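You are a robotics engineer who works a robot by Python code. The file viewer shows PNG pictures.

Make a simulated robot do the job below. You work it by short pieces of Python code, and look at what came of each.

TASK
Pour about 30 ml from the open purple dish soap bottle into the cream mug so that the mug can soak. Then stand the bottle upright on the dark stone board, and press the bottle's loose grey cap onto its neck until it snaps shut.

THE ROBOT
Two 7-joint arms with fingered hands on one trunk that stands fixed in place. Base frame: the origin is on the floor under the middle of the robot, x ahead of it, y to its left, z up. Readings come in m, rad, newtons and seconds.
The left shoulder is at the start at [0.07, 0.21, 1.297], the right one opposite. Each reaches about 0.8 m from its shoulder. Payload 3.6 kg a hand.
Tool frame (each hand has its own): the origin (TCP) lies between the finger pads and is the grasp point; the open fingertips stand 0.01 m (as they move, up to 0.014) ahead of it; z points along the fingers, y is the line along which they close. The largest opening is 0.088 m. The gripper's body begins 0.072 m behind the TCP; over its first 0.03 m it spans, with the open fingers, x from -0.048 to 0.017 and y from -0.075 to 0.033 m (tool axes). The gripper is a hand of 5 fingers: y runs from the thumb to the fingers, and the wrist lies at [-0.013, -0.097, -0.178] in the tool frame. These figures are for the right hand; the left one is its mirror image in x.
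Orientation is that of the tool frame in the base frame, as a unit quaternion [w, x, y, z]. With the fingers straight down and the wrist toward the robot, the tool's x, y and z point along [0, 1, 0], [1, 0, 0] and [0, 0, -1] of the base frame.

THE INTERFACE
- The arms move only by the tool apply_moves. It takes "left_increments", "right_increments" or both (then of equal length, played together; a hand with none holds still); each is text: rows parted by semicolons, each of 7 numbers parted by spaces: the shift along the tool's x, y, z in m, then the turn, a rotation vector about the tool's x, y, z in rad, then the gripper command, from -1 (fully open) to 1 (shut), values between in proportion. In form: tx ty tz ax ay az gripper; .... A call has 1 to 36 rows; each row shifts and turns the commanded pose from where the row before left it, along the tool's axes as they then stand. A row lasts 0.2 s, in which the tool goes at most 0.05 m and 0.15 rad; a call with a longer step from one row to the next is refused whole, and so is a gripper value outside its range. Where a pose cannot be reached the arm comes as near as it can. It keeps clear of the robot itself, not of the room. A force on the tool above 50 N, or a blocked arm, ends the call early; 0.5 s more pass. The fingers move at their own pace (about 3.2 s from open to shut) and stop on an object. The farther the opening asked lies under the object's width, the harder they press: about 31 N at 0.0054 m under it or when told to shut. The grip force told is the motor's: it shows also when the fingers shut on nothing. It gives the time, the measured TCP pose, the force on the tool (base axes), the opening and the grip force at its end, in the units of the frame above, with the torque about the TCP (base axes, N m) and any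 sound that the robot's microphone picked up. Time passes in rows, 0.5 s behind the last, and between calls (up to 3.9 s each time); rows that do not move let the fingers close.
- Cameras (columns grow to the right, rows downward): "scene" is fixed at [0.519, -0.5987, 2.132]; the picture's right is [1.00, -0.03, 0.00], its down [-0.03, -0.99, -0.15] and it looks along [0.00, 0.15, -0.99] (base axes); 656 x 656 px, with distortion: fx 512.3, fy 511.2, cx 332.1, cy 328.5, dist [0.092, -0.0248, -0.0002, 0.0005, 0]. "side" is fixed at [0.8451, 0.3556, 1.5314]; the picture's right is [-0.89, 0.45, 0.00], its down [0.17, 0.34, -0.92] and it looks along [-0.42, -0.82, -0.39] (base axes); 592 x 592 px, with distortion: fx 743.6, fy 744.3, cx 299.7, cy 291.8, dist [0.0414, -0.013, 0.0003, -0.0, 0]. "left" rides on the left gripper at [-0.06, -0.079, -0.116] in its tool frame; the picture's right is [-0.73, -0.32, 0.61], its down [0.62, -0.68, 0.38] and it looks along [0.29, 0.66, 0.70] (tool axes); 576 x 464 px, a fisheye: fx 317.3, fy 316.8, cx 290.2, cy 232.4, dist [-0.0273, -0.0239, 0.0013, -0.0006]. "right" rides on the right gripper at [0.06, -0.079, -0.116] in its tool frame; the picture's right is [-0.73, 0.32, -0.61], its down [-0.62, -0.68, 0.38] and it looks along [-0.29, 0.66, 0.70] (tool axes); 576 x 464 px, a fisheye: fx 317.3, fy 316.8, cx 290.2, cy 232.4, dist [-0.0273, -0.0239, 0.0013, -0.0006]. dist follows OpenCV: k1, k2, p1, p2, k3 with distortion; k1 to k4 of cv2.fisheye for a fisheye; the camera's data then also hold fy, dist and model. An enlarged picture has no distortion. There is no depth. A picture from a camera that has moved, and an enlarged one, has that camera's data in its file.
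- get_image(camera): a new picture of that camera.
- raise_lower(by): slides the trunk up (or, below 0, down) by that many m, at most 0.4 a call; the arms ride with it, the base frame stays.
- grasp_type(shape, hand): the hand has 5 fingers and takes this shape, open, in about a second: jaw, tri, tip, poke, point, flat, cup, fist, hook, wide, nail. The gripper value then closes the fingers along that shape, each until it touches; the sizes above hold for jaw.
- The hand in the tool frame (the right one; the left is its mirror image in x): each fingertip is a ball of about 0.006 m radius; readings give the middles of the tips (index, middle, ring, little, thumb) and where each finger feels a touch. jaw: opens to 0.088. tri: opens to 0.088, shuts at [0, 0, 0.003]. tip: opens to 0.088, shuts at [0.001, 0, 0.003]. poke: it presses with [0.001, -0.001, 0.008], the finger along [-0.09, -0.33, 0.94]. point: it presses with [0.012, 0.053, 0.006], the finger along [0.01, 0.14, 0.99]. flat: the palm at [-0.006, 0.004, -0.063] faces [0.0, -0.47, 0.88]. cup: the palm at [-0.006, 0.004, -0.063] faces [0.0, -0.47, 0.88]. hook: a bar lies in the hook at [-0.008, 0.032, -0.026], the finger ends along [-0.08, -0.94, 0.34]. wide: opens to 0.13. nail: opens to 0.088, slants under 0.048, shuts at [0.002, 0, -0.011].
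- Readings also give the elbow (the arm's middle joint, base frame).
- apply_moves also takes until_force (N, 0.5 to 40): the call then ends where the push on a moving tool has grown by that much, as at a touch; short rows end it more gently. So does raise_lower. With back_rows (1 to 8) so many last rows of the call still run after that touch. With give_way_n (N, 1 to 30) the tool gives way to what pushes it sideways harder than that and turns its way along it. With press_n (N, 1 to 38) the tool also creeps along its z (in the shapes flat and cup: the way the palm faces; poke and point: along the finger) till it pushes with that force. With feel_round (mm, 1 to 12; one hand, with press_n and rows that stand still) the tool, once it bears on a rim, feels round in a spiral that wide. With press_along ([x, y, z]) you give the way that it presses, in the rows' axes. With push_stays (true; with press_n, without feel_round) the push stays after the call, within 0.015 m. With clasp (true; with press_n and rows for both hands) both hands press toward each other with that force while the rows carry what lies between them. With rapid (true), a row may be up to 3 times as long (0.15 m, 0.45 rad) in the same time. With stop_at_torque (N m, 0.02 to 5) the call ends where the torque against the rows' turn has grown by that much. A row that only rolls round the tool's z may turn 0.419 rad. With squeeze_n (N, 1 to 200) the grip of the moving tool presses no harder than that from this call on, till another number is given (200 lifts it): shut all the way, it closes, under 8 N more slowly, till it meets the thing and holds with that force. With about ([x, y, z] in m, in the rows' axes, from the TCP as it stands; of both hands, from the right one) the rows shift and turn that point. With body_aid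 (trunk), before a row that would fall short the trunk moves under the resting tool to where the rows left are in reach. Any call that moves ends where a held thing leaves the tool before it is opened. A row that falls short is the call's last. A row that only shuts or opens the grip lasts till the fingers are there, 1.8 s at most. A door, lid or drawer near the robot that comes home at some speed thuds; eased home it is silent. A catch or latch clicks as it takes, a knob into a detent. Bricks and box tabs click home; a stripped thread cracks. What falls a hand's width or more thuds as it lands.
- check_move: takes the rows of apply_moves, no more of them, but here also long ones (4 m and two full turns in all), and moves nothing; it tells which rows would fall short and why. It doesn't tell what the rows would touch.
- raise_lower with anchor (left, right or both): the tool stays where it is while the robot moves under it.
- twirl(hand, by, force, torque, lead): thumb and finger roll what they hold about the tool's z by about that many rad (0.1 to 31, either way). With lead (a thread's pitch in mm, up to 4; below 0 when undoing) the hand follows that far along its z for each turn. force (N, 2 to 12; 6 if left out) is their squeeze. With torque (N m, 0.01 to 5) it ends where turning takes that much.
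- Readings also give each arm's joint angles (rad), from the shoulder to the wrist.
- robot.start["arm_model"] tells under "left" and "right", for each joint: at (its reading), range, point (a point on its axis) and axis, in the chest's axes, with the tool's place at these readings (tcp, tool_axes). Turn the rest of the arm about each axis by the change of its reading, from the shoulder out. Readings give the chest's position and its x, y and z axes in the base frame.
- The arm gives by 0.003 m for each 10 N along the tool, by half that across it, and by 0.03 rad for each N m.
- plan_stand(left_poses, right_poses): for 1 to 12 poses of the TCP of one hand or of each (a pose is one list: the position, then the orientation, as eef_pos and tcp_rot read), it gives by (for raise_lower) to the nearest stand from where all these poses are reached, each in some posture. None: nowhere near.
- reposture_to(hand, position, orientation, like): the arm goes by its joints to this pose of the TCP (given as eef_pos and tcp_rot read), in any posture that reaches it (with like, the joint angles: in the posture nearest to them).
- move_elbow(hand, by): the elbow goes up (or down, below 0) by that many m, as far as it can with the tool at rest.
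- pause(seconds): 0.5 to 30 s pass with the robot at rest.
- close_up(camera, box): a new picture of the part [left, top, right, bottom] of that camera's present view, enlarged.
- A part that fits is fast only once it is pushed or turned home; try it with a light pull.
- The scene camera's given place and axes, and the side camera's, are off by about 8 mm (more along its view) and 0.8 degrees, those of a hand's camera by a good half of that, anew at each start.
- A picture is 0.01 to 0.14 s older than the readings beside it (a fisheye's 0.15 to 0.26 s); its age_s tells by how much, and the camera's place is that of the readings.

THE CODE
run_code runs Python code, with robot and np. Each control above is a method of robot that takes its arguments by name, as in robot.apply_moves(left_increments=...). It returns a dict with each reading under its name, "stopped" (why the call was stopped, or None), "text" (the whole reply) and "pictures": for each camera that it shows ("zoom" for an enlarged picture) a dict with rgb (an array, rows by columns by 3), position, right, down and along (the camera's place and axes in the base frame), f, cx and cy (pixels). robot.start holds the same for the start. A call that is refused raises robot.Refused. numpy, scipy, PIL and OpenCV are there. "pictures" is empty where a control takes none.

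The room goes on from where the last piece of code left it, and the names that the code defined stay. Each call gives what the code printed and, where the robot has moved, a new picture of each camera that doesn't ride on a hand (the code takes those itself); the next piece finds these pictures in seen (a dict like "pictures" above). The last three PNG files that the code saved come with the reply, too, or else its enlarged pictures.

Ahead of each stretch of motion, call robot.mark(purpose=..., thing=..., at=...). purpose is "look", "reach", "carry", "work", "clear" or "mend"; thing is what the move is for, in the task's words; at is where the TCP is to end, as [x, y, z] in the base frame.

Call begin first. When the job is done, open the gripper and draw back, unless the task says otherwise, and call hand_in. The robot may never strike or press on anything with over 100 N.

Request:
begin()

```text
The code runs in /workdir/runs/start0.
t: 0.0
left_eef_pos: [0.5675, -0.0307, 1.3003]
left_tcp_rot: [-0.002, 0.707, 0.707, 0.0]
left_force: [0.6, 0.3, 0.7]
left_wrist_torque: [-0.03, -0.03, 0.0]
left_opening: 0.0877
left_gripper_force: 0.1
left_shape: jaw
left_fingertips: [[-0.0051, 0.0488, 0.0021], [0.009, 0.0501, 0.0033], [0.0232, 0.0506, -0.0001], [0.0356, 0.0483, -0.0164], [0.0005, -0.05, 0.0013]]
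left_joint angles: [2.147, 0.188, -1.78, 1.403, -1.602, 1.34, -1.916]
left_elbow: [0.3319, 0.2423, 1.4591]
right_eef_pos: [0.28, -0.3371, 1.3869]
right_tcp_rot: [0.0, 0.707, 0.707, 0.001]
right_force: [-0.3, -0.1, 1.2]
right_wrist_torque: [0.03, -0.01, -0.02]
right_opening: 0.0878
right_gripper_force: 0.0
right_shape: jaw
right_fingertips: [[0.0049, 0.0493, 0.0013], [-0.0091, 0.0501, 0.0024], [-0.0228, 0.0494, 0.0004], [-0.0361, 0.0474, -0.0157], [0.0005, -0.0491, 0.0006]]
right_joint angles: [0.916, 2.183, -0.065, 2.213, 2.189, -1.412, 0.485]
right_elbow: [-0.054, -0.4628, 1.4245]
trunk travel left (down, up): [-0.832, 0.108]
chest position: [0.0025, -0.0015, 1.2966]
chest axes: [[1.0, 0.0002, -0.0017], [-0.0002, 1.0, 0.0014], [0.0017, -0.0014, 1.0]]
at 0 s; pictures: scene, side
```

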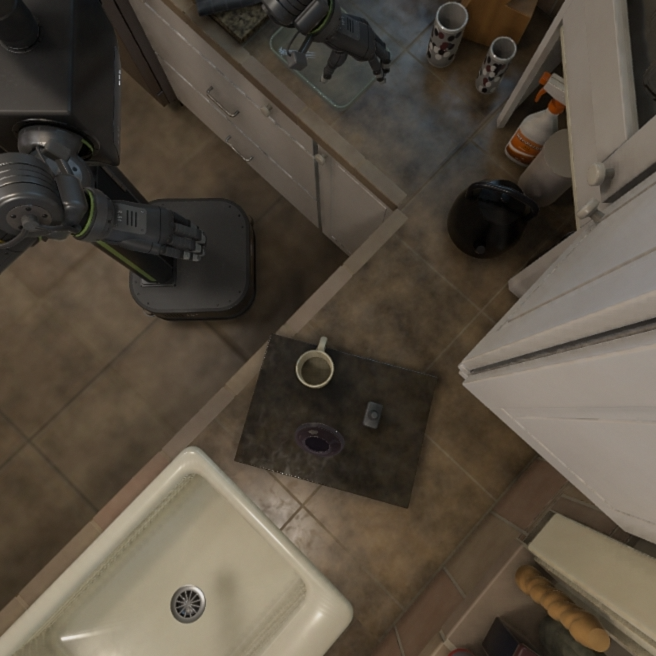

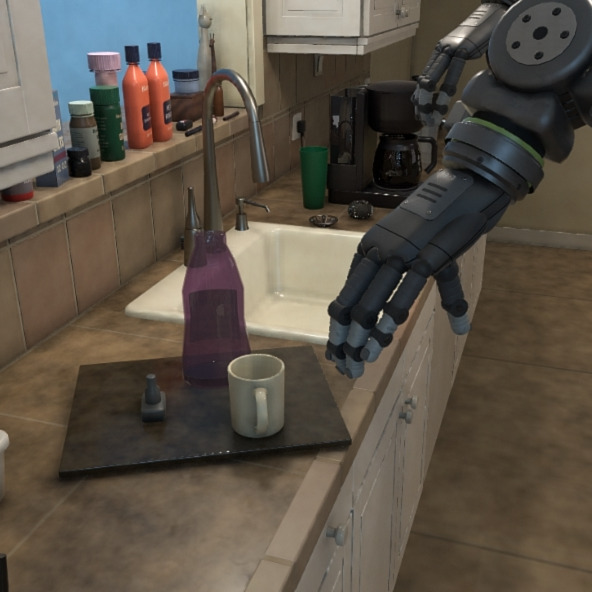

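```python
print(robot.start.keys())
print(robot.start["arm_model"])
for k,v in robot.start["pictures"].items():
    print(k,{a:b for a,b in v.items() if a!='rgb'})
from PIL import Image
def save(p,name): Image.fromarray(np.asarray(p['rgb']).astype('uint8')).save(name)
z1=robot.close_up(camera="scene",box=[270,320,410,470])
print(z1['text'])
z2=robot.close_up(camera="side",box=[110,215,330,455])
z3=robot.close_up(camera="side",box=[110,350,200,440])
for i,z in enumerate([z1,z2,z3]):
    p=z['pictures']['zoom'];print({a:b for a,b in p.items() if a!='rgb'},p['rgb'].shape); save(p,f'z{i}.png')
```

```text
dict_keys(['stopped', 'text', 't', 'left_eef_pos', 'left_tcp_rot', 'left_force', 'left_wrist_torque', 'left_opening', 'left_gripper_force', 'left_shape', 'left_fingertips', 'left_joint angles', 'left_elbow', 'right_eef_pos', 'right_tcp_rot', 'right_force', 'right_wrist_torque', 'right_opening', 'right_gripper_force', 'right_shape', 'right_fingertips', 'right_joint angles', 'right_elbow', 'trunk travel left (down, up)', 'chest position', 'chest axes', 'pictures', 'arm_model'])
{'left': {'at': [2.14658, 0.18919, -1.77954, 1.40237, -1.60308, 1.34059, -1.91672], 'range': [[-1.15192, 2.96706], [-0.40143, 2.56563], [-2.56563, 2.56563], [0.03491, 2.51327], [-2.86234, 2.86234], [-1.41372, 1.41372], [-3.00197, 3.00197]], 'point': [[0.0677, 0.1441, 0.0001], [0.0678, 0.212, 0.0], [0.1435, 0.2294, 0.0493], [0.328, 0.242, 0.1623], [0.3877, 0.1667, 0.1798], [0.4671, -0.0146, 0.1836], [0.5003, -0.0147, 0.1397]], 'axis': [[0.0, -1.0, 0.0014], [-0.546, 0.0011, 0.8378], [-0.8228, -0.1887, -0.536], [0.5015, 0.2023, -0.8411], [-0.4013, 0.9158, -0.019], [0.7499, 0.3404, 0.5673], [-0.6037, 0.0012, 0.7972]], 'slides': [False, False, False, False, False, False, False], 'tcp': [0.5644, -0.0275, 0.006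], 'tool_axes': [[-0.0003, 1.0, -0.0017], [1.0, 0.0004, 0.0023], [0.0023, -0.0017, -1.0]]}, 'right': {'at': [0.91682, 2.18288, -0.06423, 2.2129, 2.18952, -1.41127, 0.48485], 'range': [[-1.15192, 2.96706], [-0.40143, 2.56563], [-2.56563, 2.56563], [0.03491, 2.51327], [-2.86234, 2.86234], [-1.41372, 1.41372], [-3.00197, 3.00197]], 'point': [[0.0677, -0.1406, 0.0005], [0.0677, -0.2085, 0.0005], [0.0257, -0.2838, 0.0327], [-0.0535, -0.4605, 0.13], [0.021, -0.4372, 0.1887], [0.1778, -0.3459, 0.268], [0.211, -0.346, 0.2242]], 'axis': [[0.0, -1.0, 0.0014], [-0.607, -0.0011, -0.7947], [-0.4566, -0.818, 0.3498], [-0.6102, 0.5741, 0.5459], [0.7919, 0.4612, 0.4002], [0.3719, -0.8841, 0.283], [0.6039, -0.0011, -0.7971]], 'slides': [False, False, False, False, False, False, False], 'tcp': [0.2751, -0.3336, 0.0904], 'tool_axes': [[-0.0005, 1.0, -0.0017], [1.0, 0.0005, 0.0026], [0.0026, -0.0017, -1.0]]}}
scene {'position': array([ 0.519 , -0.5987,  2.132 ]), 'right': array([ 0.9995, -0.0313,  0.    ]), 'down': array([-0.0309, -0.9877, -0.1535]), 'along': array([ 0.0048,  0.1534, -0.9882]), 'f': 512.3, 'cx': 332.1, 'cy': 328.5, 'fy': 511.2, 'dist': array([ 0.092 , -0.0248, -0.0002,  0.0005,  0.    ]), 'model': 'radial', 'age_s': 0.104}
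right {'position': array([ 0.2028, -0.278 ,  1.5005]), 'right': array([ 0.3239, -0.7255,  0.6072]), 'down': array([-0.6809, -0.6244, -0.3828]), 'along': array([ 0.6569, -0.2894, -0.6963]), 'f': 317.3, 'cx': 290.2, 'cy': 232.4, 'fy': 316.8, 'dist': array([-0.0273, -0.0239,  0.0013, -0.0006]), 'model': 'fisheye', 'age_s': 0.233}
left {'position': array([ 0.4901, -0.0916,  1.4148]), 'right': array([-0.3229, -0.7267, -0.6064]), 'down': array([-0.6836,  0.6222, -0.3814]), 'along': array([ 0.6544,  0.2914, -0.6977]), 'f': 317.3, 'cx': 290.2, 'cy': 232.4, 'fy': 316.8, 'dist': array([-0.0273, -0.0239,  0.0013, -0.0006]), 'model': 'fisheye', 'age_s': 0.206}
side {'position': array([0.8451, 0.3556, 1.5314]), 'right': array([-0.893,  0.45 ,  0.   ]), 'down': array([ 0.1734,  0.3441, -0.9228]), 'along': array([-0.4153, -0.824 , -0.3854]), 'f': 743.6, 'cx': 299.7, 'cy': 291.8, 'fy': 744.3, 'dist': array([ 0.0414, -0.013 ,  0.0003, -0.    ,  0.    ]), 'model': 'radial', 'age_s': 0.101}
4.39 times; it has an f, cx and cy of its own
{'position': array([ 0.519 , -0.5987,  2.132 ]), 'right': array([ 0.9995, -0.0313,  0.    ]), 'down': array([-0.0309, -0.9877, -0.1535]), 'along': array([ 0.0048,  0.1534, -0.9882]), 'f': 2249.1, 'cx': 293.4, 'cy': 37.4, 'age_s': 0.104} (656, 656, 3)
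{'position': array([0.8451, 0.3556, 1.5314]), 'right': array([-0.893,  0.45 ,  0.   ]), 'down': array([ 0.1734,  0.3441, -0.9228]), 'along': array([-0.4153, -0.824 , -0.3854]), 'f': 1838.9, 'cx': 492.4, 'cy': 189.6, 'age_s': 0.101} (592, 592, 3)
{'position': array([0.8451, 0.3556, 1.5314]), 'right': array([-0.893,  0.45 ,  0.   ]), 'down': array([ 0.1734,  0.3441, -0.9228]), 'along': array([-0.4153, -0.824 , -0.3854]), 'f': 4904.9, 'cx': 1247.8, 'cy': -382.2, 'age_s': 0.101} (592, 592, 3)
at 0 s; pictures: z0.png, z1.png, z2.png
```

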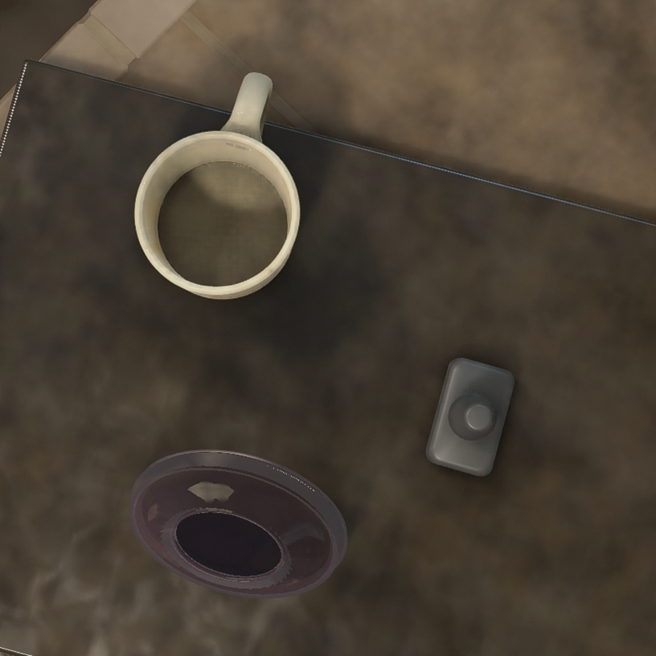

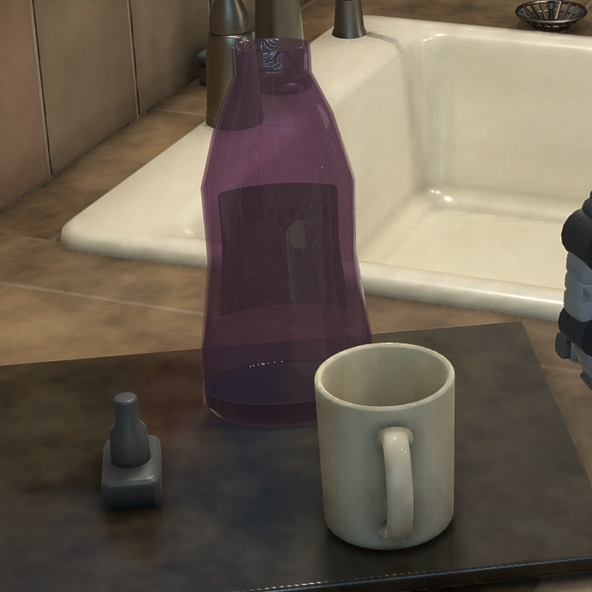

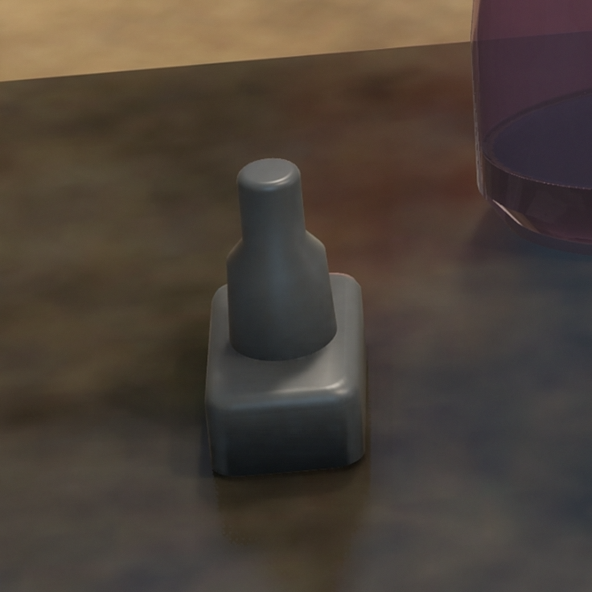

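```python
Z={}
def cu(cam,box,name,gain=1.0,gamma=1.0):
    z=robot.close_up(camera=cam,box=box); p=z['pictures']['zoom']; Z[name]=p
    a=np.asarray(p['rgb']).astype(float)/255
    a=np.clip(a*gain,0,1)**gamma
    Image.fromarray((a*255).astype('uint8')).save(name+'.png')
    return p
Z['z0']=z1['pictures']['zoom'];Z['z1']=z2['pictures']['zoom'];Z['z2']=z3['pictures']['zoom']
cu('side',[165,205,260,300],'s_neck',1.5)
cu('side',[170,310,265,405],'s_bot',2)
cu('scene',[270,390,370,490],'t_bot',2)
print(robot.start['pictures']['right']['rgb'].shape)
```

```text
(464, 576, 3)
at 0 s; pictures: s_neck.png, s_bot.png, t_bot.png
```

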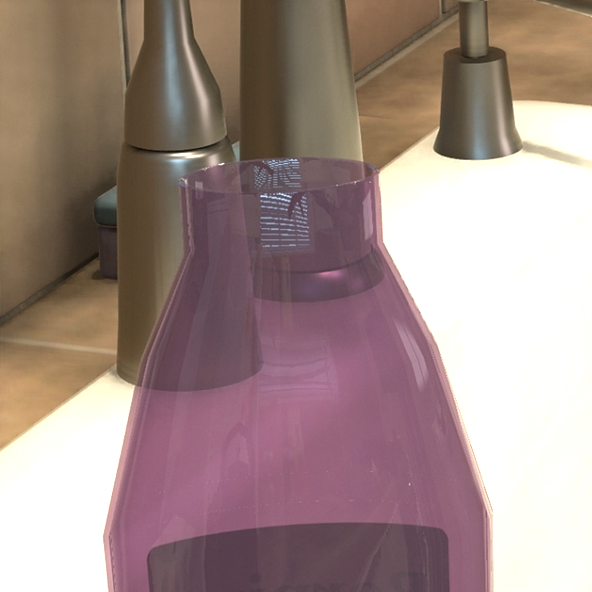

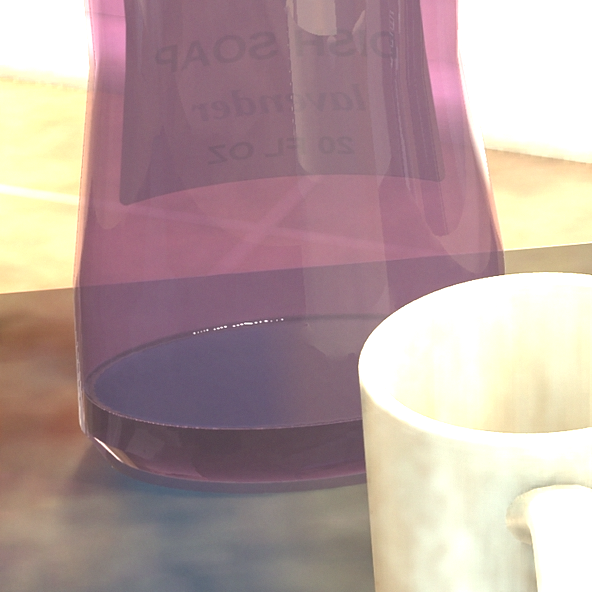

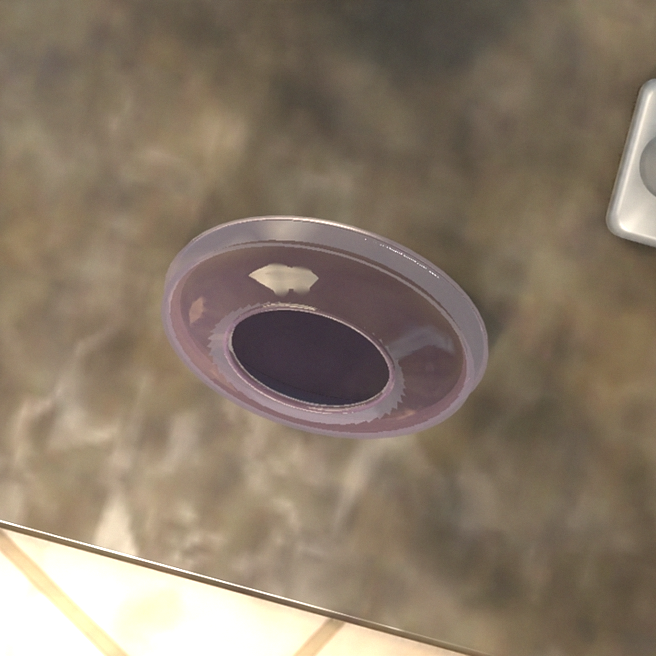

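```python
cu('scene',[265,320,365,420],'t_mug',1.3)
save(robot.get_image(camera='right')['pictures']['right'],'r.png')
save(robot.get_image(camera='left')['pictures']['left'],'l.png')
```

```text
at 0 s; pictures: t_mug.png, r.png, l.png
```

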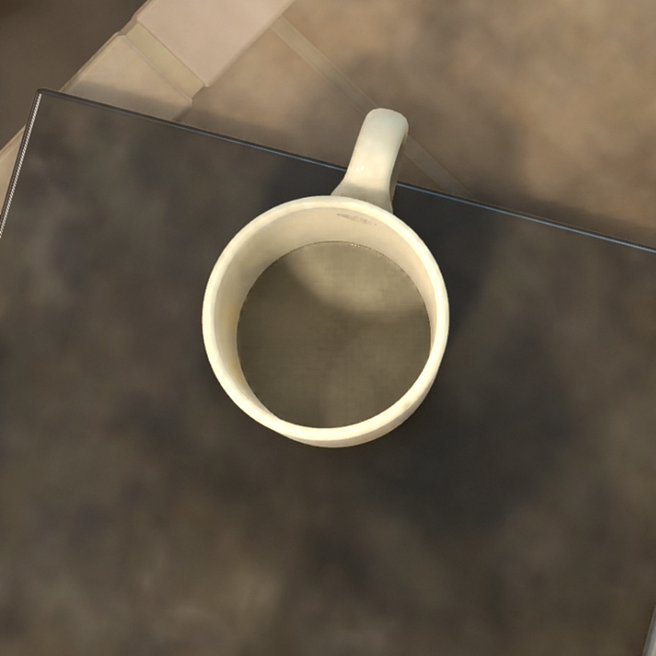

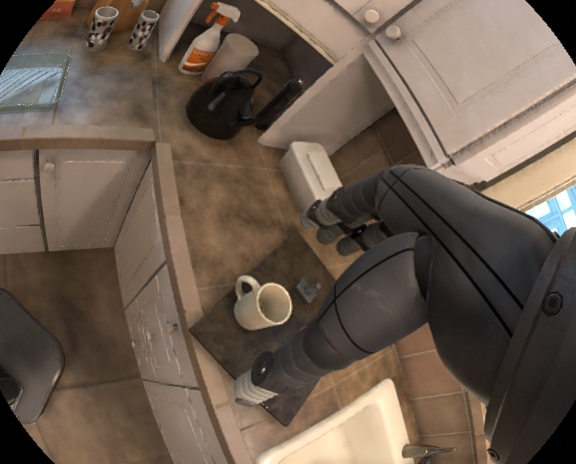

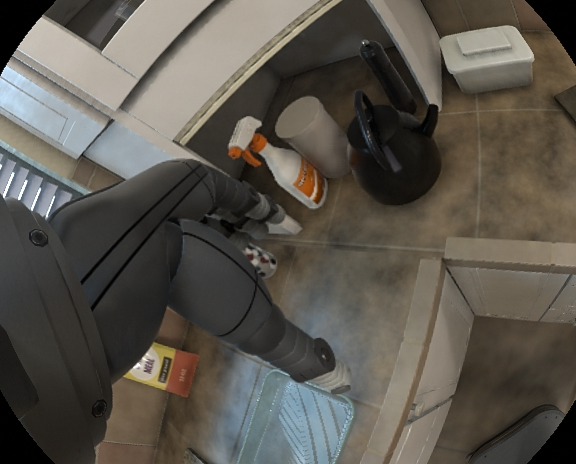

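```python
import cv2
from scipy.spatial.transform import Rotation as Rot
from scipy.optimize import least_squares
np.set_printoptions(precision=4,suppress=True,linewidth=150)
def axes(p): 
    M=np.array([p['right'],p['down'],p['along']],float)
    u,s,vt=np.linalg.svd(M); return u@vt
def ray(p,u,v):
    f=p['f'];fy=p.get('fy',f)
    K=np.array([[f,0,p['cx']],[0,fy,p['cy']],[0,0,1.]])
    pt=np.array([[[u,v]]],float)
    if p.get('model')=='fisheye': q=cv2.fisheye.undistortPoints(pt,K,np.array(p['dist'],float))[0,0]
    elif p.get('model')=='radial': q=cv2.undistortPoints(pt,K,np.array(p['dist'],float))[0,0]
    else: q=[(u-p['cx'])/f,(v-p['cy'])/fy]
    d=axes(p).T@np.array([q[0],q[1],1.]); return np.array(p['position'],float),d/np.linalg.norm(d)
def proj(p,X):
    X=np.atleast_2d(X).astype(float); c=(X-p['position'])@axes(p).T
    f=p['f'];fy=p.get('fy',f)
    K=np.array([[f,0,p['cx']],[0,fy,p['cy']],[0,0,1.]])
    if p.get('model')=='fisheye': return cv2.fisheye.projectPoints(c[None],np.zeros(3),np.zeros(3),K,np.array(p['dist'],float))[0][0]
    if p.get('model')=='radial': return cv2.projectPoints(c,np.zeros(3),np.zeros(3),K,np.array(p['dist'],float))[0][:,0]
    return np.c_[f*c[:,0]/c[:,2]+p['cx'],fy*c[:,1]/c[:,2]+p['cy']]
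def tri(*obs):
    A=np.zeros((3,3));b=np.zeros(3);rs=[ray(*o) for o in obs]
    for o,d in rs:
        M=np.eye(3)-np.outer(d,d);A+=M;b+=M@o
    X=np.linalg.solve(A,b)
    return X,[round(float(np.linalg.norm(np.cross(X-o,d))),4) for o,d in rs]
def onz(p,u,v,z):
    o,d=ray(p,u,v); return o+d*(z-o[2])/d[2]
S=robot.start['pictures']
print('cap top',tri((Z['z0'],479,416),(Z['z2'],269,172)))
print('neck',tri((Z['t_bot'],311,357),(Z['s_neck'],280,177)))
print('mug rim',tri((Z['t_mug'],326,319),(Z['z1'],385,376)))
print('board corner1',tri((S['scene'],272,334),(S['side'],351,441)))
print('board corner2',tri((S['scene'],438,375),(S['side'],59,472)))
print('board corner3',tri((S['scene'],408,507),(S['side'],80,365)))
print('board corner4',tri((S['scene'],234,460),(S['side'],312,346)))
cu('side',[40,320,370,500],'s_board',1.8)
cu('scene',[215,300,455,540],'t_board',1.8)
cu('right',[180,220,390,430],'r_board',1.5)
```

```text
cap top (array([ 0.6078, -0.615 ,  0.9892]), [0.0039, 0.0039])
neck (array([ 0.4875, -0.6612,  1.1801]), [0.003, 0.003])
mug rim (array([ 0.4811, -0.5119,  1.0225]), [0.0033, 0.0033])
board corner1 (array([ 0.3776, -0.418 ,  0.9232]), [0.0042, 0.0042])
board corner2 (array([ 0.7637, -0.5285,  0.9271]), [0.0049, 0.0049])
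board corner3 (array([ 0.677 , -0.8196,  0.9268]), [0.0045, 0.0045])
board corner4 (array([ 0.2891, -0.7061,  0.9248]), [0.0035, 0.0035])
at 0 s; pictures: s_board.png, t_board.png, r_board.png
```

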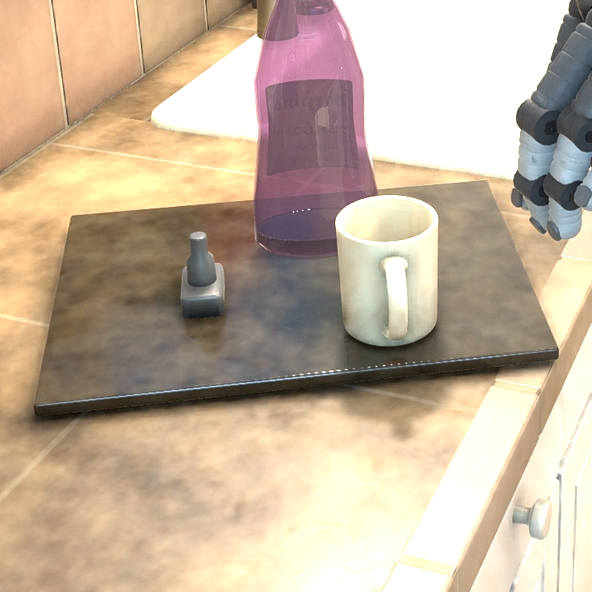

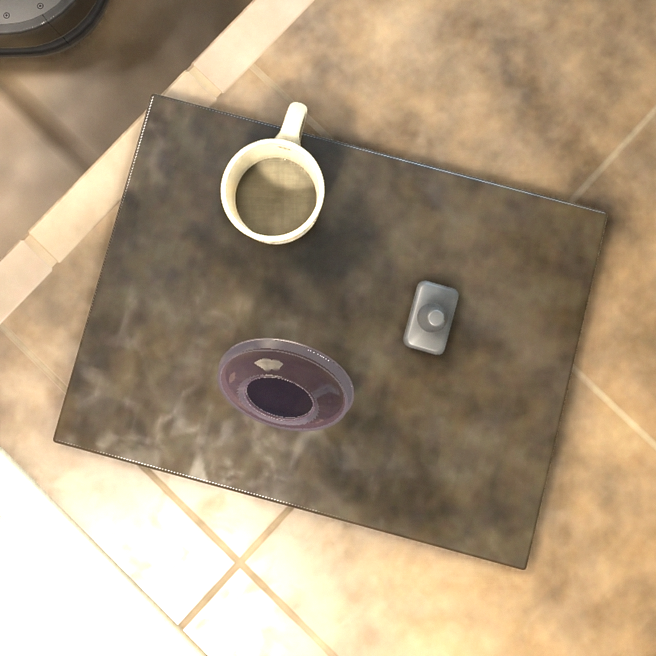

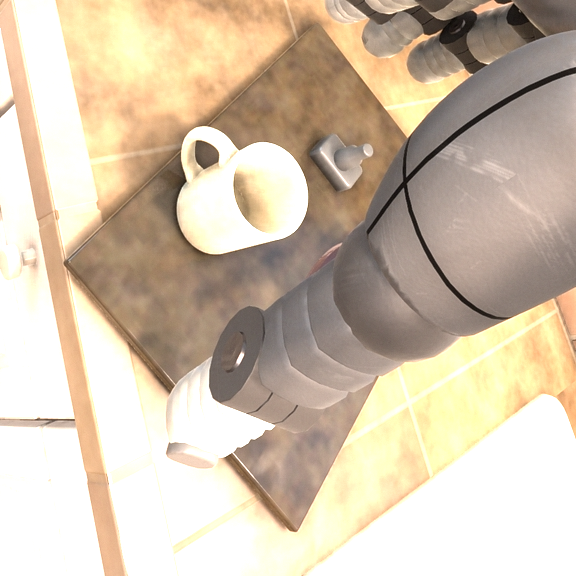

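```python
def Rq(q): return Rot.from_quat([q[1],q[2],q[3],q[0]]).as_matrix()
def qR(R): 
    q=Rot.from_matrix(R).as_quat(); return [float(q[3]),float(q[0]),float(q[1]),float(q[2])]
st=robot.start
def tips(st,h): return np.array(st[h+'_eef_pos'])+np.array(st[h+'_fingertips'])@Rq(st[h+'_tcp_rot']).T
def overlay(p,pts,name,gain=1.0,r=3,lines=None):
    a=np.clip(np.asarray(p['rgb']).astype(float)*gain,0,255).astype('uint8').copy()
    if pts is not None and len(pts):
      for i,(u,v) in enumerate(proj(p,np.array(pts))):
        cv2.circle(a,(int(round(u*16)),int(round(v*16))),r*16,(255,0,0),1,cv2.LINE_AA,4)
    for L in (lines or []):
        q=proj(p,np.array(L)); cv2.polylines(a,[np.round(q*16).astype(np.int32)],False,(0,255,0),1,cv2.LINE_AA,4)
    Image.fromarray(a).save(name+'.png')
TL=tips(st,'left');TR=tips(st,'right')
print(proj(S['side'],TL),proj(S['side'],TR),proj(S['scene'],TL),proj(S['scene'],TR))
p=cu('side',[315,250,480,415],'s_lh');overlay(p,TL,'s_lh',1.5)
p=cu('side',[390,60,490,160],'s_rh');overlay(p,TR,'s_rh',2)
p=cu('scene',[130,190,230,290],'t_rh');overlay(p,TR,'t_rh',2)
```

```text
[[341.0131 351.9034]
 [349.7844 362.5769]
 [360.312  367.3049]
 [374.3945 351.9214]
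 [462.7601 325.7659]] [[434.3379 120.8395]
 [426.3099 119.9962]
 [419.9061 116.3749]
 [415.5507 100.3925]
 [500.6179 112.96  ]] [[377.8542  81.7123]
 [378.2274  74.48  ]
 [378.39    65.4759]
 [377.6781  52.2584]
 [321.0866  80.116 ]] [[200.5635 233.7798]
 [201.2888 242.9843]
 [200.4666 251.4059]
 [196.2257 256.9086]
 [133.6063 237.8399]]
at 0 s; pictures: s_lh.png, s_rh.png, t_rh.png
```

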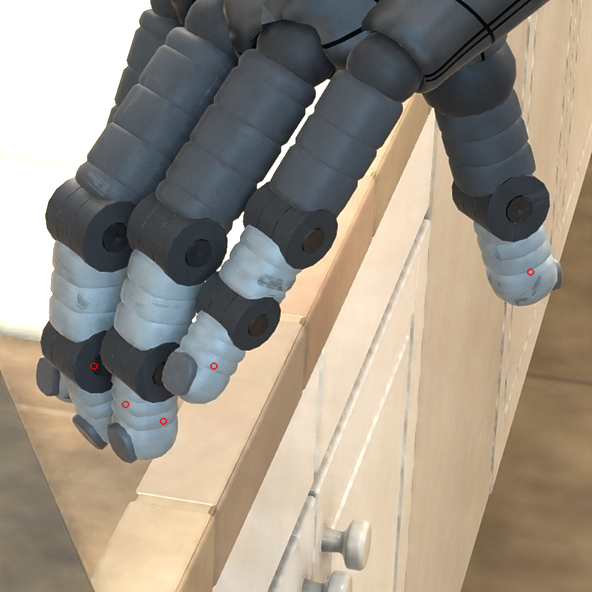

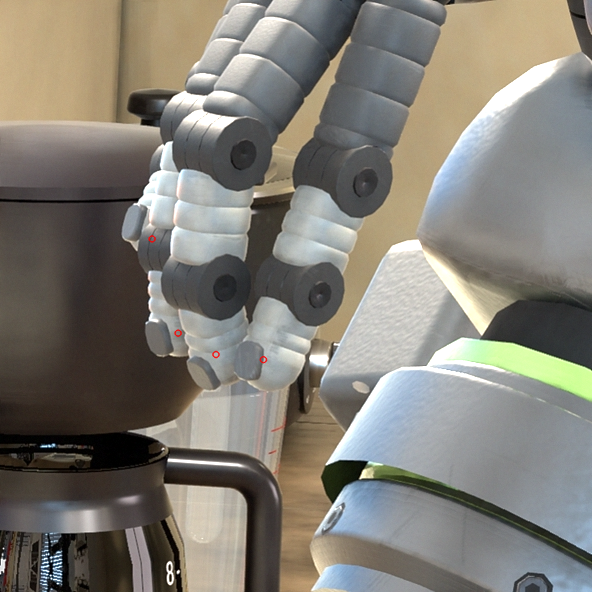

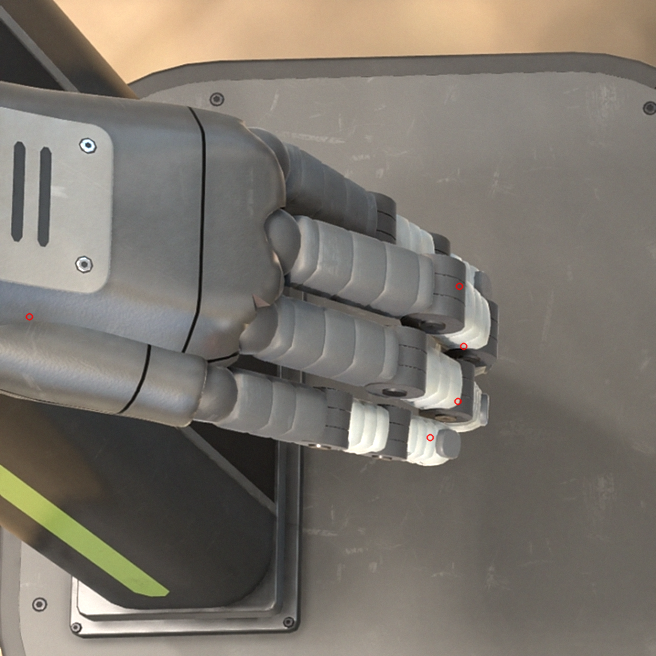

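```python
p=cu('scene',[305,10,405,110],'t_lh');overlay(p,TL,'t_lh',2)
p=cu('right',[80,90,240,250],'r_corner',1.3)
p=cu('scene',[330,140,470,280],'t_corner',1.5)
```

```text
at 0 s; pictures: t_lh.png, r_corner.png, t_corner.png
```

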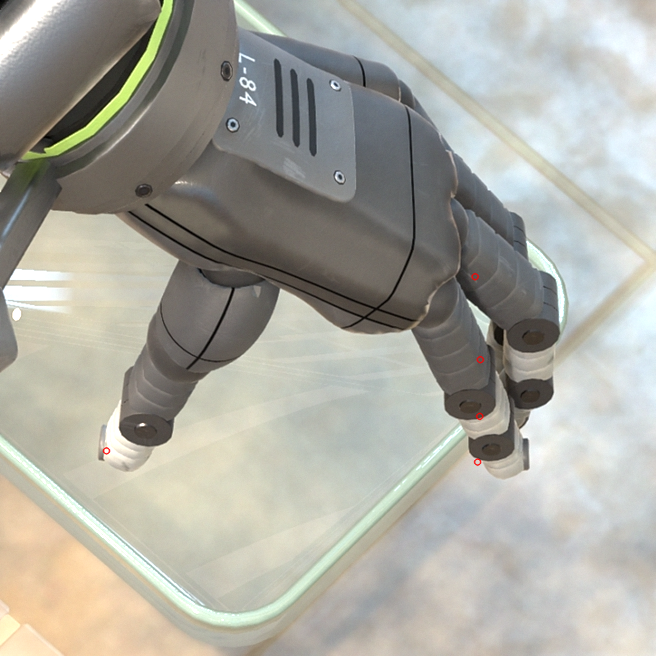

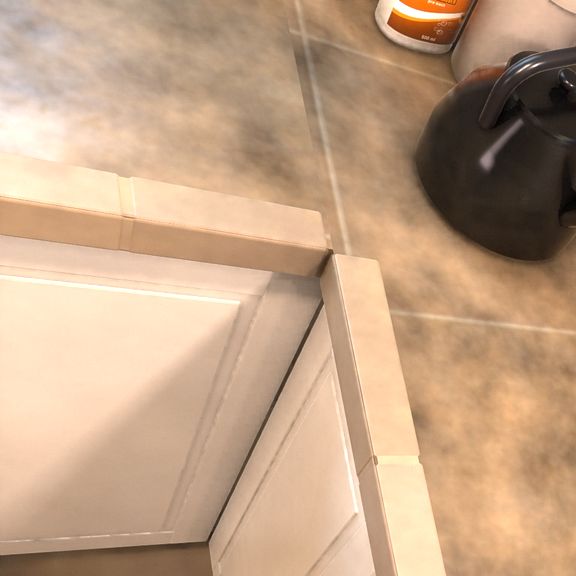

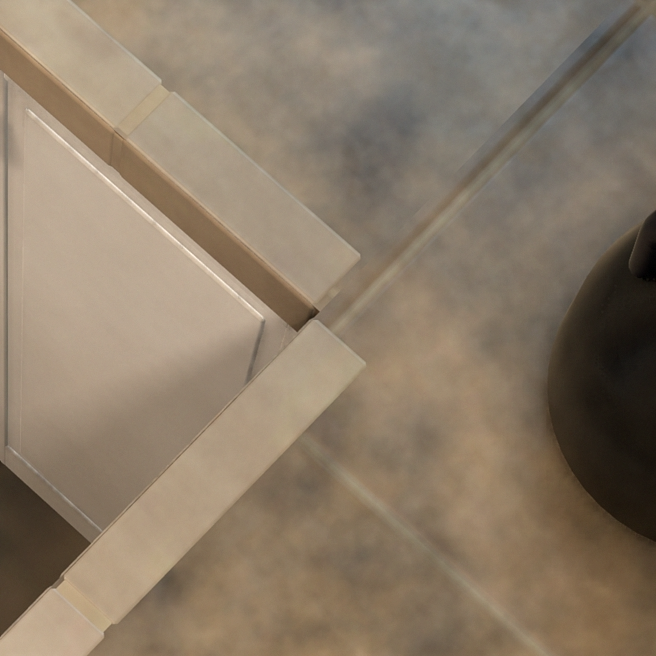

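```python
camof={'z0':'scene','z1':'side','z2':'side'}
def cname(n): return camof.get(n) or {'s':'side','t':'scene','r':'right','l':'left'}[n[0]]
def corr(p,c):
    A=axes(p); q=dict(p)
    q['position']=np.array(p['position'])+A.T@c[:3]
    A2=(A.T@Rot.from_rotvec(c[3:]).as_matrix()).T
    q['right'],q['down'],q['along']=A2
    return q
known=[('s_lh',TL[4],(520,275)),('s_lh',TL[3],(207,375)),('s_lh',TL[2],(150,431)),('s_lh',TL[1],(108,420)),
       ('s_rh',TR[0],(273,365)),('s_rh',TR[1],(218,364)),('t_rh',TR[3],(433,446)),('t_lh',TL[4],(127,452)),('t_lh',TL[0],(504,459))]
shared={'c1':[('t_board',152,96),('s_board',558,348),('r_board',67,262)],
'c2':[('t_board',606,213),('s_board',35,406),('r_board',318,25)],
'c3':[('t_board',526,569),('s_board',72,215)],
'c4':[('t_board',54,440),('s_board',487,180),('r_board',297,530)],
'captop':[('z0',479,416),('z2',269,173),('r_board',367,151)],
'mug':[('t_mug',326,319),('z1',385,376),('r_board',271,187)],
'neck':[('t_bot',311,357),('s_neck',280,177)],
'k1':[('t_corner',366,364),('r_corner',378,260)],'k2':[('t_corner',361,257),('r_corner',321,211)],
'k3':[('t_corner',118,623),('r_corner',418,455)],'k4':[('t_corner',175,92),('r_corner',133,178)]}
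cams=['scene','side','right']
def bundle():
    global C,PT
    names=list(shared)
    X0=np.array([tri(*[(Z[n],u,v) for n,u,v in shared[k]])[0] for k in names])
    def res(x):
        c={k:x[6*i:6*i+6] for i,k in enumerate(cams)};X=x[18:].reshape(-1,3);r=[]
        for k in cams:
            s=0.6 if k=='right' else 1
            r+=list(c[k]/(s*np.array([.005,.005,.008,.008,.008,.008])))
        for n,P,uv in known:
            p=corr(Z[n],c[cname(n)]);d=np.linalg.norm(P-p['position'])
            r+=list((proj(p,P)[0]-uv)/p['f']*d/0.0015)
        for k,P in zip(names,X):
            for n,u,v in shared[k]:
                p=corr(Z[n],c[cname(n)]);d=np.linalg.norm(P-p['position'])
                r+=list((proj(p,P)[0]-[u,v])/p['f']*d/0.0008)
        zs=X[:4,2];r+=list((zs-zs.mean())/0.0005)
        return np.array(r)
    s=least_squares(res,np.r_[np.zeros(18),X0.ravel()],x_scale=0.01)
    C={k:s.x[6*i:6*i+6] for i,k in enumerate(cams)};PT=dict(zip(names,s.x[18:].reshape(-1,3)))
    print(C);print(PT);print(np.round(s.fun,1))
    cov=np.linalg.inv(s.jac.T@s.jac);print(np.sqrt(np.diag(cov))[18:].reshape(-1,3)[4:7])
bundle()
print(np.linalg.norm(PT['c1']-PT['c2']),np.linalg.norm(PT['c3']-PT['c2']))
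def ZC(n): return corr(Z[n],C[cname(n)])
```

```text
{'scene': array([-0.0024, -0.0001,  0.0091,  0.0041, -0.0012, -0.004 ]), 'side': array([ 0.0065, -0.0028,  0.0033, -0.0014, -0.0083,  0.0012]), 'right': array([-0.0023,  0.0017, -0.0047,  0.0001,  0.0007,  0.0018])}
{'c1': array([ 0.3765, -0.4162,  0.9303]), 'c2': array([ 0.7597, -0.5276,  0.9299]), 'c3': array([ 0.6769, -0.8139,  0.9306]), 'c4': array([ 0.2942, -0.7016,  0.9308]), 'captop': array([ 0.6072, -0.6098,  0.9927]), 'mug': array([ 0.4821, -0.5076,  1.0276]), 'neck': array([ 0.4884, -0.6561,  1.1831]), 'k1': array([ 0.7149, -0.1349,  0.9164]), 'k2': array([ 0.7152, -0.0754,  0.9169]), 'k3': array([ 0.5804, -0.2704,  0.9119]), 'k4': array([0.621 , 0.0207, 0.913 ])}
[-0.5 -0.   1.1  0.5 -0.2 -0.5  1.3 -0.6  0.4 -0.2 -1.   0.2 -0.8  0.6 -1.   0.   0.1  0.4  0.6  0.9 -0.8  0.5  0.1  0.4  0.7 -0.4 -0.6 -0.5  0.4
 -1.1  0.6 -0.5 -0.4 -0.1 -0.9  1.  -0.3 -0.6  0.5  0.4  1.1  0.1  0.1  0.6  0.6 -1.5 -0.4 -1.7 -0.7  0.2 -0.6  0.7  0.7  0.3 -0.8  0.7 -1.   0.9
 -0.6  0.7  0.5  0.6  0.5 -1.1  0.9 -0.7 -0.5 -0.7 -0.7  1.2  0.2  0.1  0.2 -0.   0.1 -0.5  0.2  0.4  0.1 -1.2  0.4  0.9 -0.2  0.4 -0.2 -0.4  0.
  0.6 -0.2 -0.4 -0.2 -1.1  0.4  0.8]
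[[0.0017 0.0024 0.0025]
 [0.0014 0.0019 0.0022]
 [0.0015 0.0022 0.0019]]
0.39904984226945345 0.29800386957967834
at 0 s; pictures: none, as the robot has not moved
```

```python
zb=0.9303
tb=ZC('t_bot')
def ell(c,a,b,ang,z,n=73):
    t=np.linspace(0,2*np.pi,n);e1=np.array([np.cos(ang),np.sin(ang)]);e2=np.array([-e1[1],e1[0]])
    xy=np.array(c[:2])+np.outer(a*np.cos(t),e1)+np.outer(b*np.sin(t),e2);return np.c_[xy,np.full(n,z)]
def fitell(P):
    (cx,cy),(w,h),an=cv2.fitEllipse((np.array(P)[:,:2]*1000).astype(np.float32));return cx/1000,cy/1000,w/2000,h/2000,an
neck_px=[(231,340),(240,320),(280,308),(320,314),(360,333),(385,358),(391,378),(378,398),(340,406),(300,400),(260,381),(238,360)]
print('neck',fitell([onz(tb,u,v,1.183) for u,v in neck_px]))
out_px=[(163,300),(180,255),(230,222),(290,216),(360,228),(420,255),(470,298),(488,345),(470,395),(430,427),(370,438),(300,428),(230,397),(180,350)]
print('outer',fitell([onz(tb,u,v,0.95) for u,v in out_px]))
tm=ZC('t_mug')
print('mug out',fitell([onz(tm,u,v,1.0276) for u,v in [(202,319),(326,196),(450,319),(326,441),(238,232),(413,232),(238,406)]]))
print('mug in',fitell([onz(tm,u,v,1.0276) for u,v in [(215,319),(326,208),(437,319),(326,428),(247,241),(404,241),(247,396)]]))
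cu('scene',[345,385,405,445],'t_cap',1.8)
cu('side',[135,215,325,405],'s_all',1.8)
cu('right',[280,265,335,320],'r_cap',1.5)
```

```text
neck (0.48812265014648437, -0.6560901489257812, 0.011721583366394043, 0.02263311958312988, 70.81533813476562)
outer (0.48628424072265625, -0.6603728637695313, 0.03506251907348633, 0.056696590423583985, 73.10794830322266)
mug out (0.48124603271484373, -0.5078548889160156, 0.03991822052001953, 0.04043338775634766, 77.91511535644531)
mug in (0.48127346801757814, -0.5077623596191406, 0.035788406372070314, 0.036183998107910155, 70.1586685180664)
at 0 s; pictures: t_cap.png, s_all.png, r_cap.png
```

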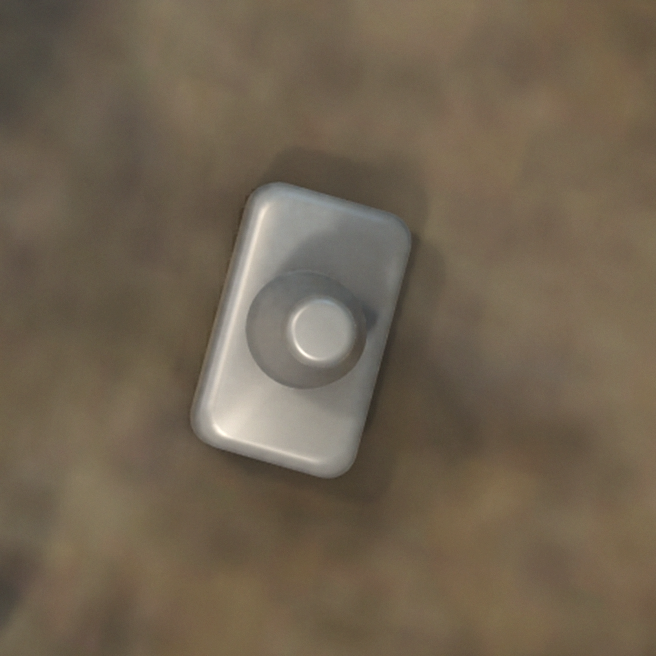

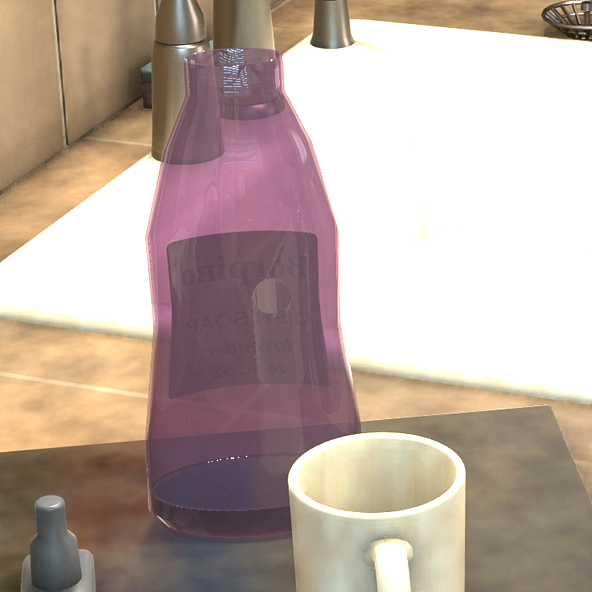

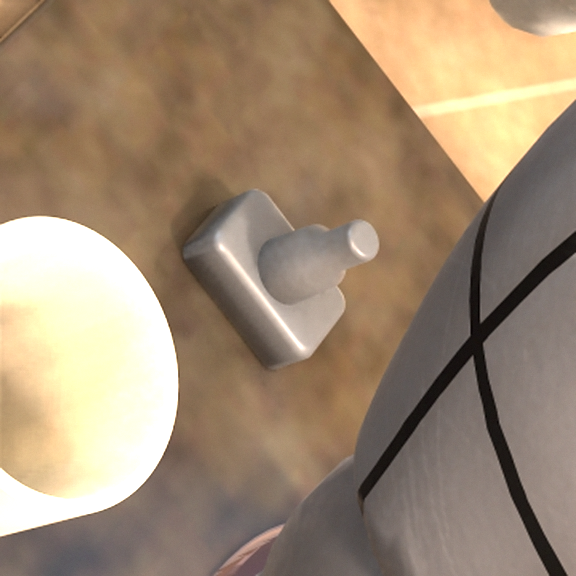

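```python
sa=ZC('s_all')
Bc=np.array([0.4875,-0.6575]);Bang=np.radians(-17.5)
e1=np.array([np.cos(Bang),np.sin(Bang),0]);e2=np.array([-e1[1],e1[0],0])
def onplane(p,u,v,P0,n):
    o,d=ray(p,u,v);return o+d*((P0-o)@n)/(d@n)
P0=np.r_[Bc,zb]
for side in ([(184,58),(186,92),(166,140),(147,238),(154,335),(147,450),(149,510),(165,527)],[(283,54),(285,93),(311,145),(338,228),(341,325),(359,420)]):
    for u,v in side:
        X=onplane(sa,u,v,P0,e2);print((u,v),round((X-P0)@e1,4),round(X[2]-zb,4))
sb=ZC('s_bot')
X=onplane(sb,86,390,P0,e2);print('liq left',(X-P0)@e1,X[2]-zb)
tc=ZC('t_cap')
capc=[onz(tc,u,v,zb+0.017) for u,v in [(247,200),(192,415),(411,245),(355,460),(285,183),(395,211),(210,447),(322,477)]]
print(np.array(capc))
for a,b in [(0,1),(2,3),(4,5),(6,7)]:
    d=capc[a]-capc[b];print(np.degrees(np.arctan2(d[1],d[0])))
overlay(sb,None,'o1',2,lines=[ell(Bc+[-.001,-.002],0.055,0.031,Bang,zb+0.018),ell(Bc+[-.001,-.002],0.05,0.028,Bang,zb)])
overlay(tb,None,'o2',2,lines=[ell(Bc+[-.001,0],0.057,0.032,Bang,zb+0.02),ell(Bc,0.048,0.027,Bang,zb+0.162),ell(Bc+[0.0006,0.0014],0.024,0.013,Bang,zb+0.253)])
```

```text
(184, 58) 0.0239 0.2533
(186, 92) 0.0239 0.2361
(166, 140) 0.035 0.2122
(147, 238) 0.0474 0.1615
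(154, 335) 0.0473 0.1087
(147, 450) 0.0549 0.0443
(149, 510) 0.0562 0.0094
(165, 527) 0.0486 -0.0014
(283, 54) -0.0234 0.2528
(285, 93) -0.0236 0.2329
(311, 145) -0.0351 0.2053
(338, 228) -0.0469 0.1604
(341, 325) -0.0466 0.1071
(359, 420) -0.0541 0.0525
liq left 0.05409158663147805 0.020397472221446944
[[ 0.5967 -0.5834  0.9473]
 [ 0.5836 -0.6269  0.9473]
 [ 0.6303 -0.5935  0.9473]
 [ 0.6169 -0.6369  0.9473]
 [ 0.6047 -0.5801  0.9473]
 [ 0.6272 -0.5865  0.9473]
 [ 0.5871 -0.6335  0.9473]
 [ 0.6099 -0.6402  0.9473]]
73.36940078117307
72.85621819863971
164.25670631829246
163.65837439345333
at 0 s; pictures: o1.png, o2.png
```

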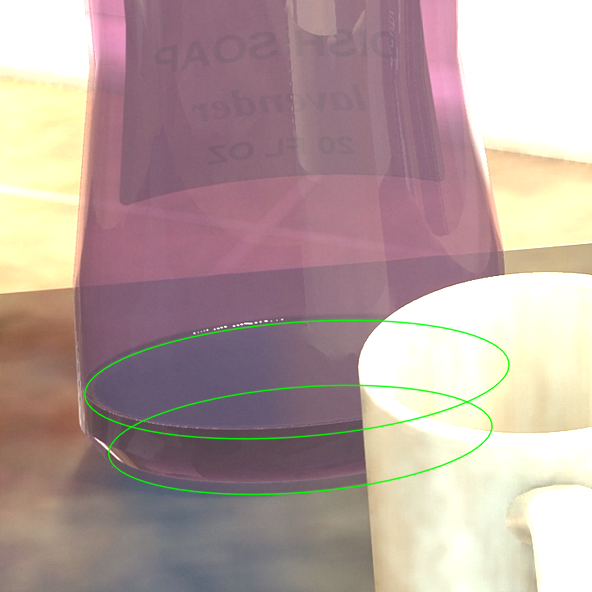

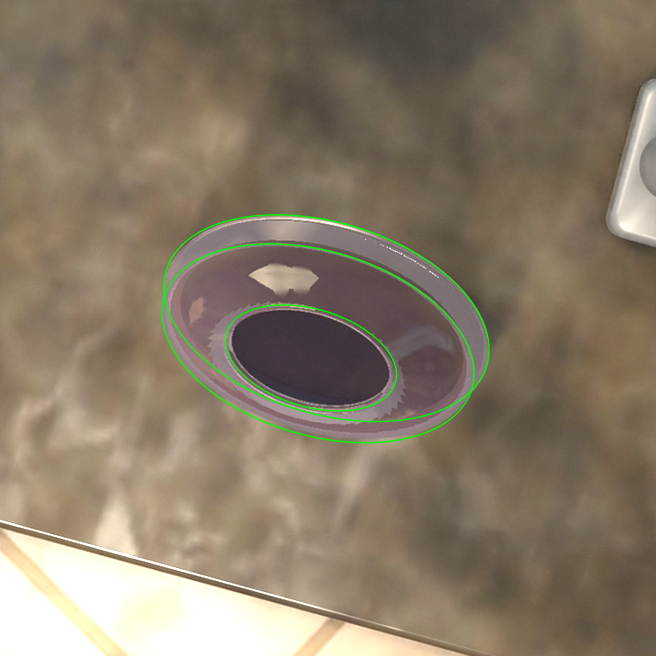

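```python
prof_h=np.array([0,0.008,0.05,0.108,0.161,0.208,0.235,0.253]);prof_a=np.array([0.051,0.056,0.055,0.047,0.0472,0.035,0.0238,0.0238]);ratio=0.545;wall=0.0013
hs=np.arange(0.0035,0.253,0.0005)+0.00025;A_=np.interp(hs,prof_h,prof_a)-wall;B_=np.interp(hs,prof_h,prof_a)*ratio-wall
def vol_below(up,level):
    # up: world up in bottle frame (major, minor, axis); level along up from base centre
    s=np.sqrt((A_*up[0])**2+(B_*up[1])**2)+1e-9;t=np.clip((level-hs*up[2])/s,-1,1)
    return float(np.sum(A_*B_*(np.pi-np.arccos(t)+t*np.sqrt(1-t*t)))*0.0005*1e6)
def retained(up):
    lev=0.253*up[2]-np.hypot(A_[-1]*up[0],B_[-1]*up[1]);return vol_below(up,lev)
print('V0',[vol_below([0,0,1],h) for h in (0.018,0.02,0.022)])
for phi in (0,30,90):
    print(phi,[(t,round(retained([-np.sin(np.radians(t))*np.cos(np.radians(phi)),-np.sin(np.radians(t))*np.sin(np.radians(phi)),np.cos(np.radians(t))]))) for t in range(88,112,1)])
AM=robot.start['arm_model']['right'];rng=np.array(AM['range'])
def fk(q,chest=np.array([0.0025,-0.0015,1.2966])):
    R=np.eye(3);t=np.zeros(3);pts=[]
    for i in range(7):
        p=np.array(AM['point'][i]);a=np.array(AM['axis'][i]);a/=np.linalg.norm(a)
        pts.append(R@p+t+chest)
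        Ri=Rot.from_rotvec(a*(q[i]-AM['at'][i])).as_matrix()
        t=t+R@(p-Ri@p);R=R@Ri
    return R@np.array(AM['tcp'])+t+chest,R@np.array(AM['tool_axes']).T,np.array(pts)
def ik(P,R,q0,dz=0,w=0.01):
    ch=np.array([0.0025,-0.0015,1.2966+dz])
    def f(q):
        p,r,_=fk(q,ch);return np.r_[(p-P)*10,Rot.from_matrix(r@R.T).as_rotvec()*2,w*(q-q0)]
    s=least_squares(f,np.clip(q0,rng[:,0]+1e-3,rng[:,1]-1e-3),bounds=(rng[:,0],rng[:,1]))
    return s.x,np.linalg.norm(s.fun[:6]),fk(s.x,ch)[2]
def Rz(a): return Rot.from_euler('z',a,degrees=True).as_matrix()
def Ry(a): return Rot.from_euler('y',a,degrees=True).as_matrix()
def Rx(a): return Rot.from_euler('x',a,degrees=True).as_matrix()
Rside0=np.array([[0,0,1],[0,-1,0],[1,0,0.]]).T  # x up, y right, z ahead
def Rtool(yaw,tilt): return Rz(yaw)@Ry(tilt)@Rside0
q0=np.array(st['right_joint angles'])
G=np.r_[Bc,zb+0.14]
qg,e,pts=ik(G,Rtool(-17.5,0),q0);print(qg,e,pts[3],pts[5])
Mug=np.array([0.4815,-0.5077,1.0276])
for dz in (0,0.1):
  for yaw in (-17.5,10,30,50,70):
    R=Rtool(yaw,103);lip=Mug+[0,0,0.025];P=lip-R@np.array([0.113,0,0.0238])
    q,e,pts=ik(P,R,qg,dz);print(dz,yaw,P,q,round(e,3),pts[3],pts[5])
sc=corr(S['scene'],C['scene']);sd=corr(S['side'],C['side']);rr=corr(S['right'],C['right'])
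for z in (1.3,1.35,1.4): print(onz(sc,460,370,z),proj(rr,onz(sc,460,370,z)),proj(sd,onz(sc,460,370,z)))
```

```text
V0 [71.43528742367187, 81.38100961509346, 91.30916280222759]
0 [(88, 220), (89, 194), (90, 169), (91, 144), (92, 121), (93, 98), (94, 77), (95, 58), (96, 41), (97, 26), (98, 15), (99, 9), (100, 6), (101, 3), (102, 2), (103, 1), (104, 0), (105, 0), (106, 0), (107, 0), (108, 0), (109, 0), (110, 0), (111, 0)]
30 [(88, 226), (89, 197), (90, 169), (91, 142), (92, 117), (93, 92), (94, 70), (95, 49), (96, 32), (97, 18), (98, 10), (99, 6), (100, 3), (101, 2), (102, 0), (103, 0), (104, 0), (105, 0), (106, 0), (107, 0), (108, 0), (109, 0), (110, 0), (111, 0)]
90 [(88, 273), (89, 223), (90, 174), (91, 129), (92, 87), (93, 51), (94, 23), (95, 9), (96, 4), (97, 1), (98, 0), (99, 0), (100, 0), (101, 0), (102, 0), (103, 0), (104, 0), (105, 0), (106, 0), (107, 0), (108, 0), (109, 0), (110, 0), (111, 0)]
[ 2.9671  2.5656 -2.5656  1.6122 -0.4583 -0.4497  2.5784] 0.37395484824076697 [ 0.0516 -0.3908  1.0484] [ 0.3055 -0.5334  1.0779]
0 -17.5 [ 0.3816 -0.4762  1.1012] [ 2.1866  1.2097 -2.5656  1.6701  1.4358 -1.4137  2.1359] 1.049 [ 0.1849 -0.4913  1.349 ] [ 0.4487 -0.4352  1.2352]
0 10 [ 0.3783 -0.5259  1.1012] [-0.3814  2.2924 -0.22    1.9445  1.4273 -1.1487  1.9388] 0.0 [ 0.1699 -0.4443  1.4707] [ 0.3888 -0.4257  1.2773]
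0 30 [ 0.3908 -0.5601  1.1012] [ 0.2357  1.7475 -0.4373  1.9261  0.9804 -1.4137  1.3971] 0.002 [ 0.086  -0.5141  1.3443] [ 0.3661 -0.4624  1.2773]
0 50 [ 0.4142 -0.5879  1.1012] [ 2.6749  1.7999 -2.561   1.8254  0.7911 -1.4137  0.7507] 0.0 [ 0.0678 -0.5125  1.2384] [ 0.3578 -0.5044  1.2773]
0 70 [ 0.4457 -0.6061  1.1012] [ 2.658   1.747  -2.5656  1.6561  1.0027 -1.1281  0.3375] 0.0 [ 0.0743 -0.5149  1.2525] [ 0.3642 -0.5469  1.2773]
0.1 -17.5 [ 0.3816 -0.4762  1.1012] [ 1.9765  1.1499 -2.5656  1.689   1.3843 -1.4137  2.3173] 0.421 [ 0.2084 -0.4834  1.4305] [ 0.4372 -0.4135  1.2619]
0.1 10 [ 0.3783 -0.5259  1.1012] [ 2.0768  1.385  -2.5656  1.8134  0.9787 -1.4137  1.8835] 0.187 [ 0.1454 -0.5085  1.4114] [ 0.3923 -0.4385  1.2707]
0.1 30 [ 0.3908 -0.5601  1.1012] [ 2.1669  1.5543 -2.5656  1.8479  0.7646 -1.3202  1.5082] 0.0 [ 0.1014 -0.5165  1.3892] [ 0.3664 -0.4623  1.2773]
0.1 50 [ 0.4142 -0.5879  1.1012] [ 2.2151  1.6322 -2.5656  1.7479  0.7473 -1.0415  1.0896] 0.0 [ 0.0827 -0.5172  1.3763] [ 0.3578 -0.5044  1.2773]
0.1 70 [ 0.4457 -0.6061  1.1012] [ 2.1899  1.5878 -2.5656  1.5778  0.9537 -0.7159  0.6365] 0.0 [ 0.0932 -0.517   1.384 ] [ 0.3641 -0.5469  1.2773]
[ 0.7219 -0.5386  1.3   ] [[414.8633 171.4897]] [[ 50.8191 194.7735]]
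[ 0.7094 -0.5422  1.35  ] [[436.9646 163.809 ]] [[ 55.546  150.6098]]
[ 0.697  -0.5457  1.4   ] [[460.4821 155.7266]] [[ 60.3398 105.181 ]]
at 0 s; pictures: none, as the robot has not moved
```

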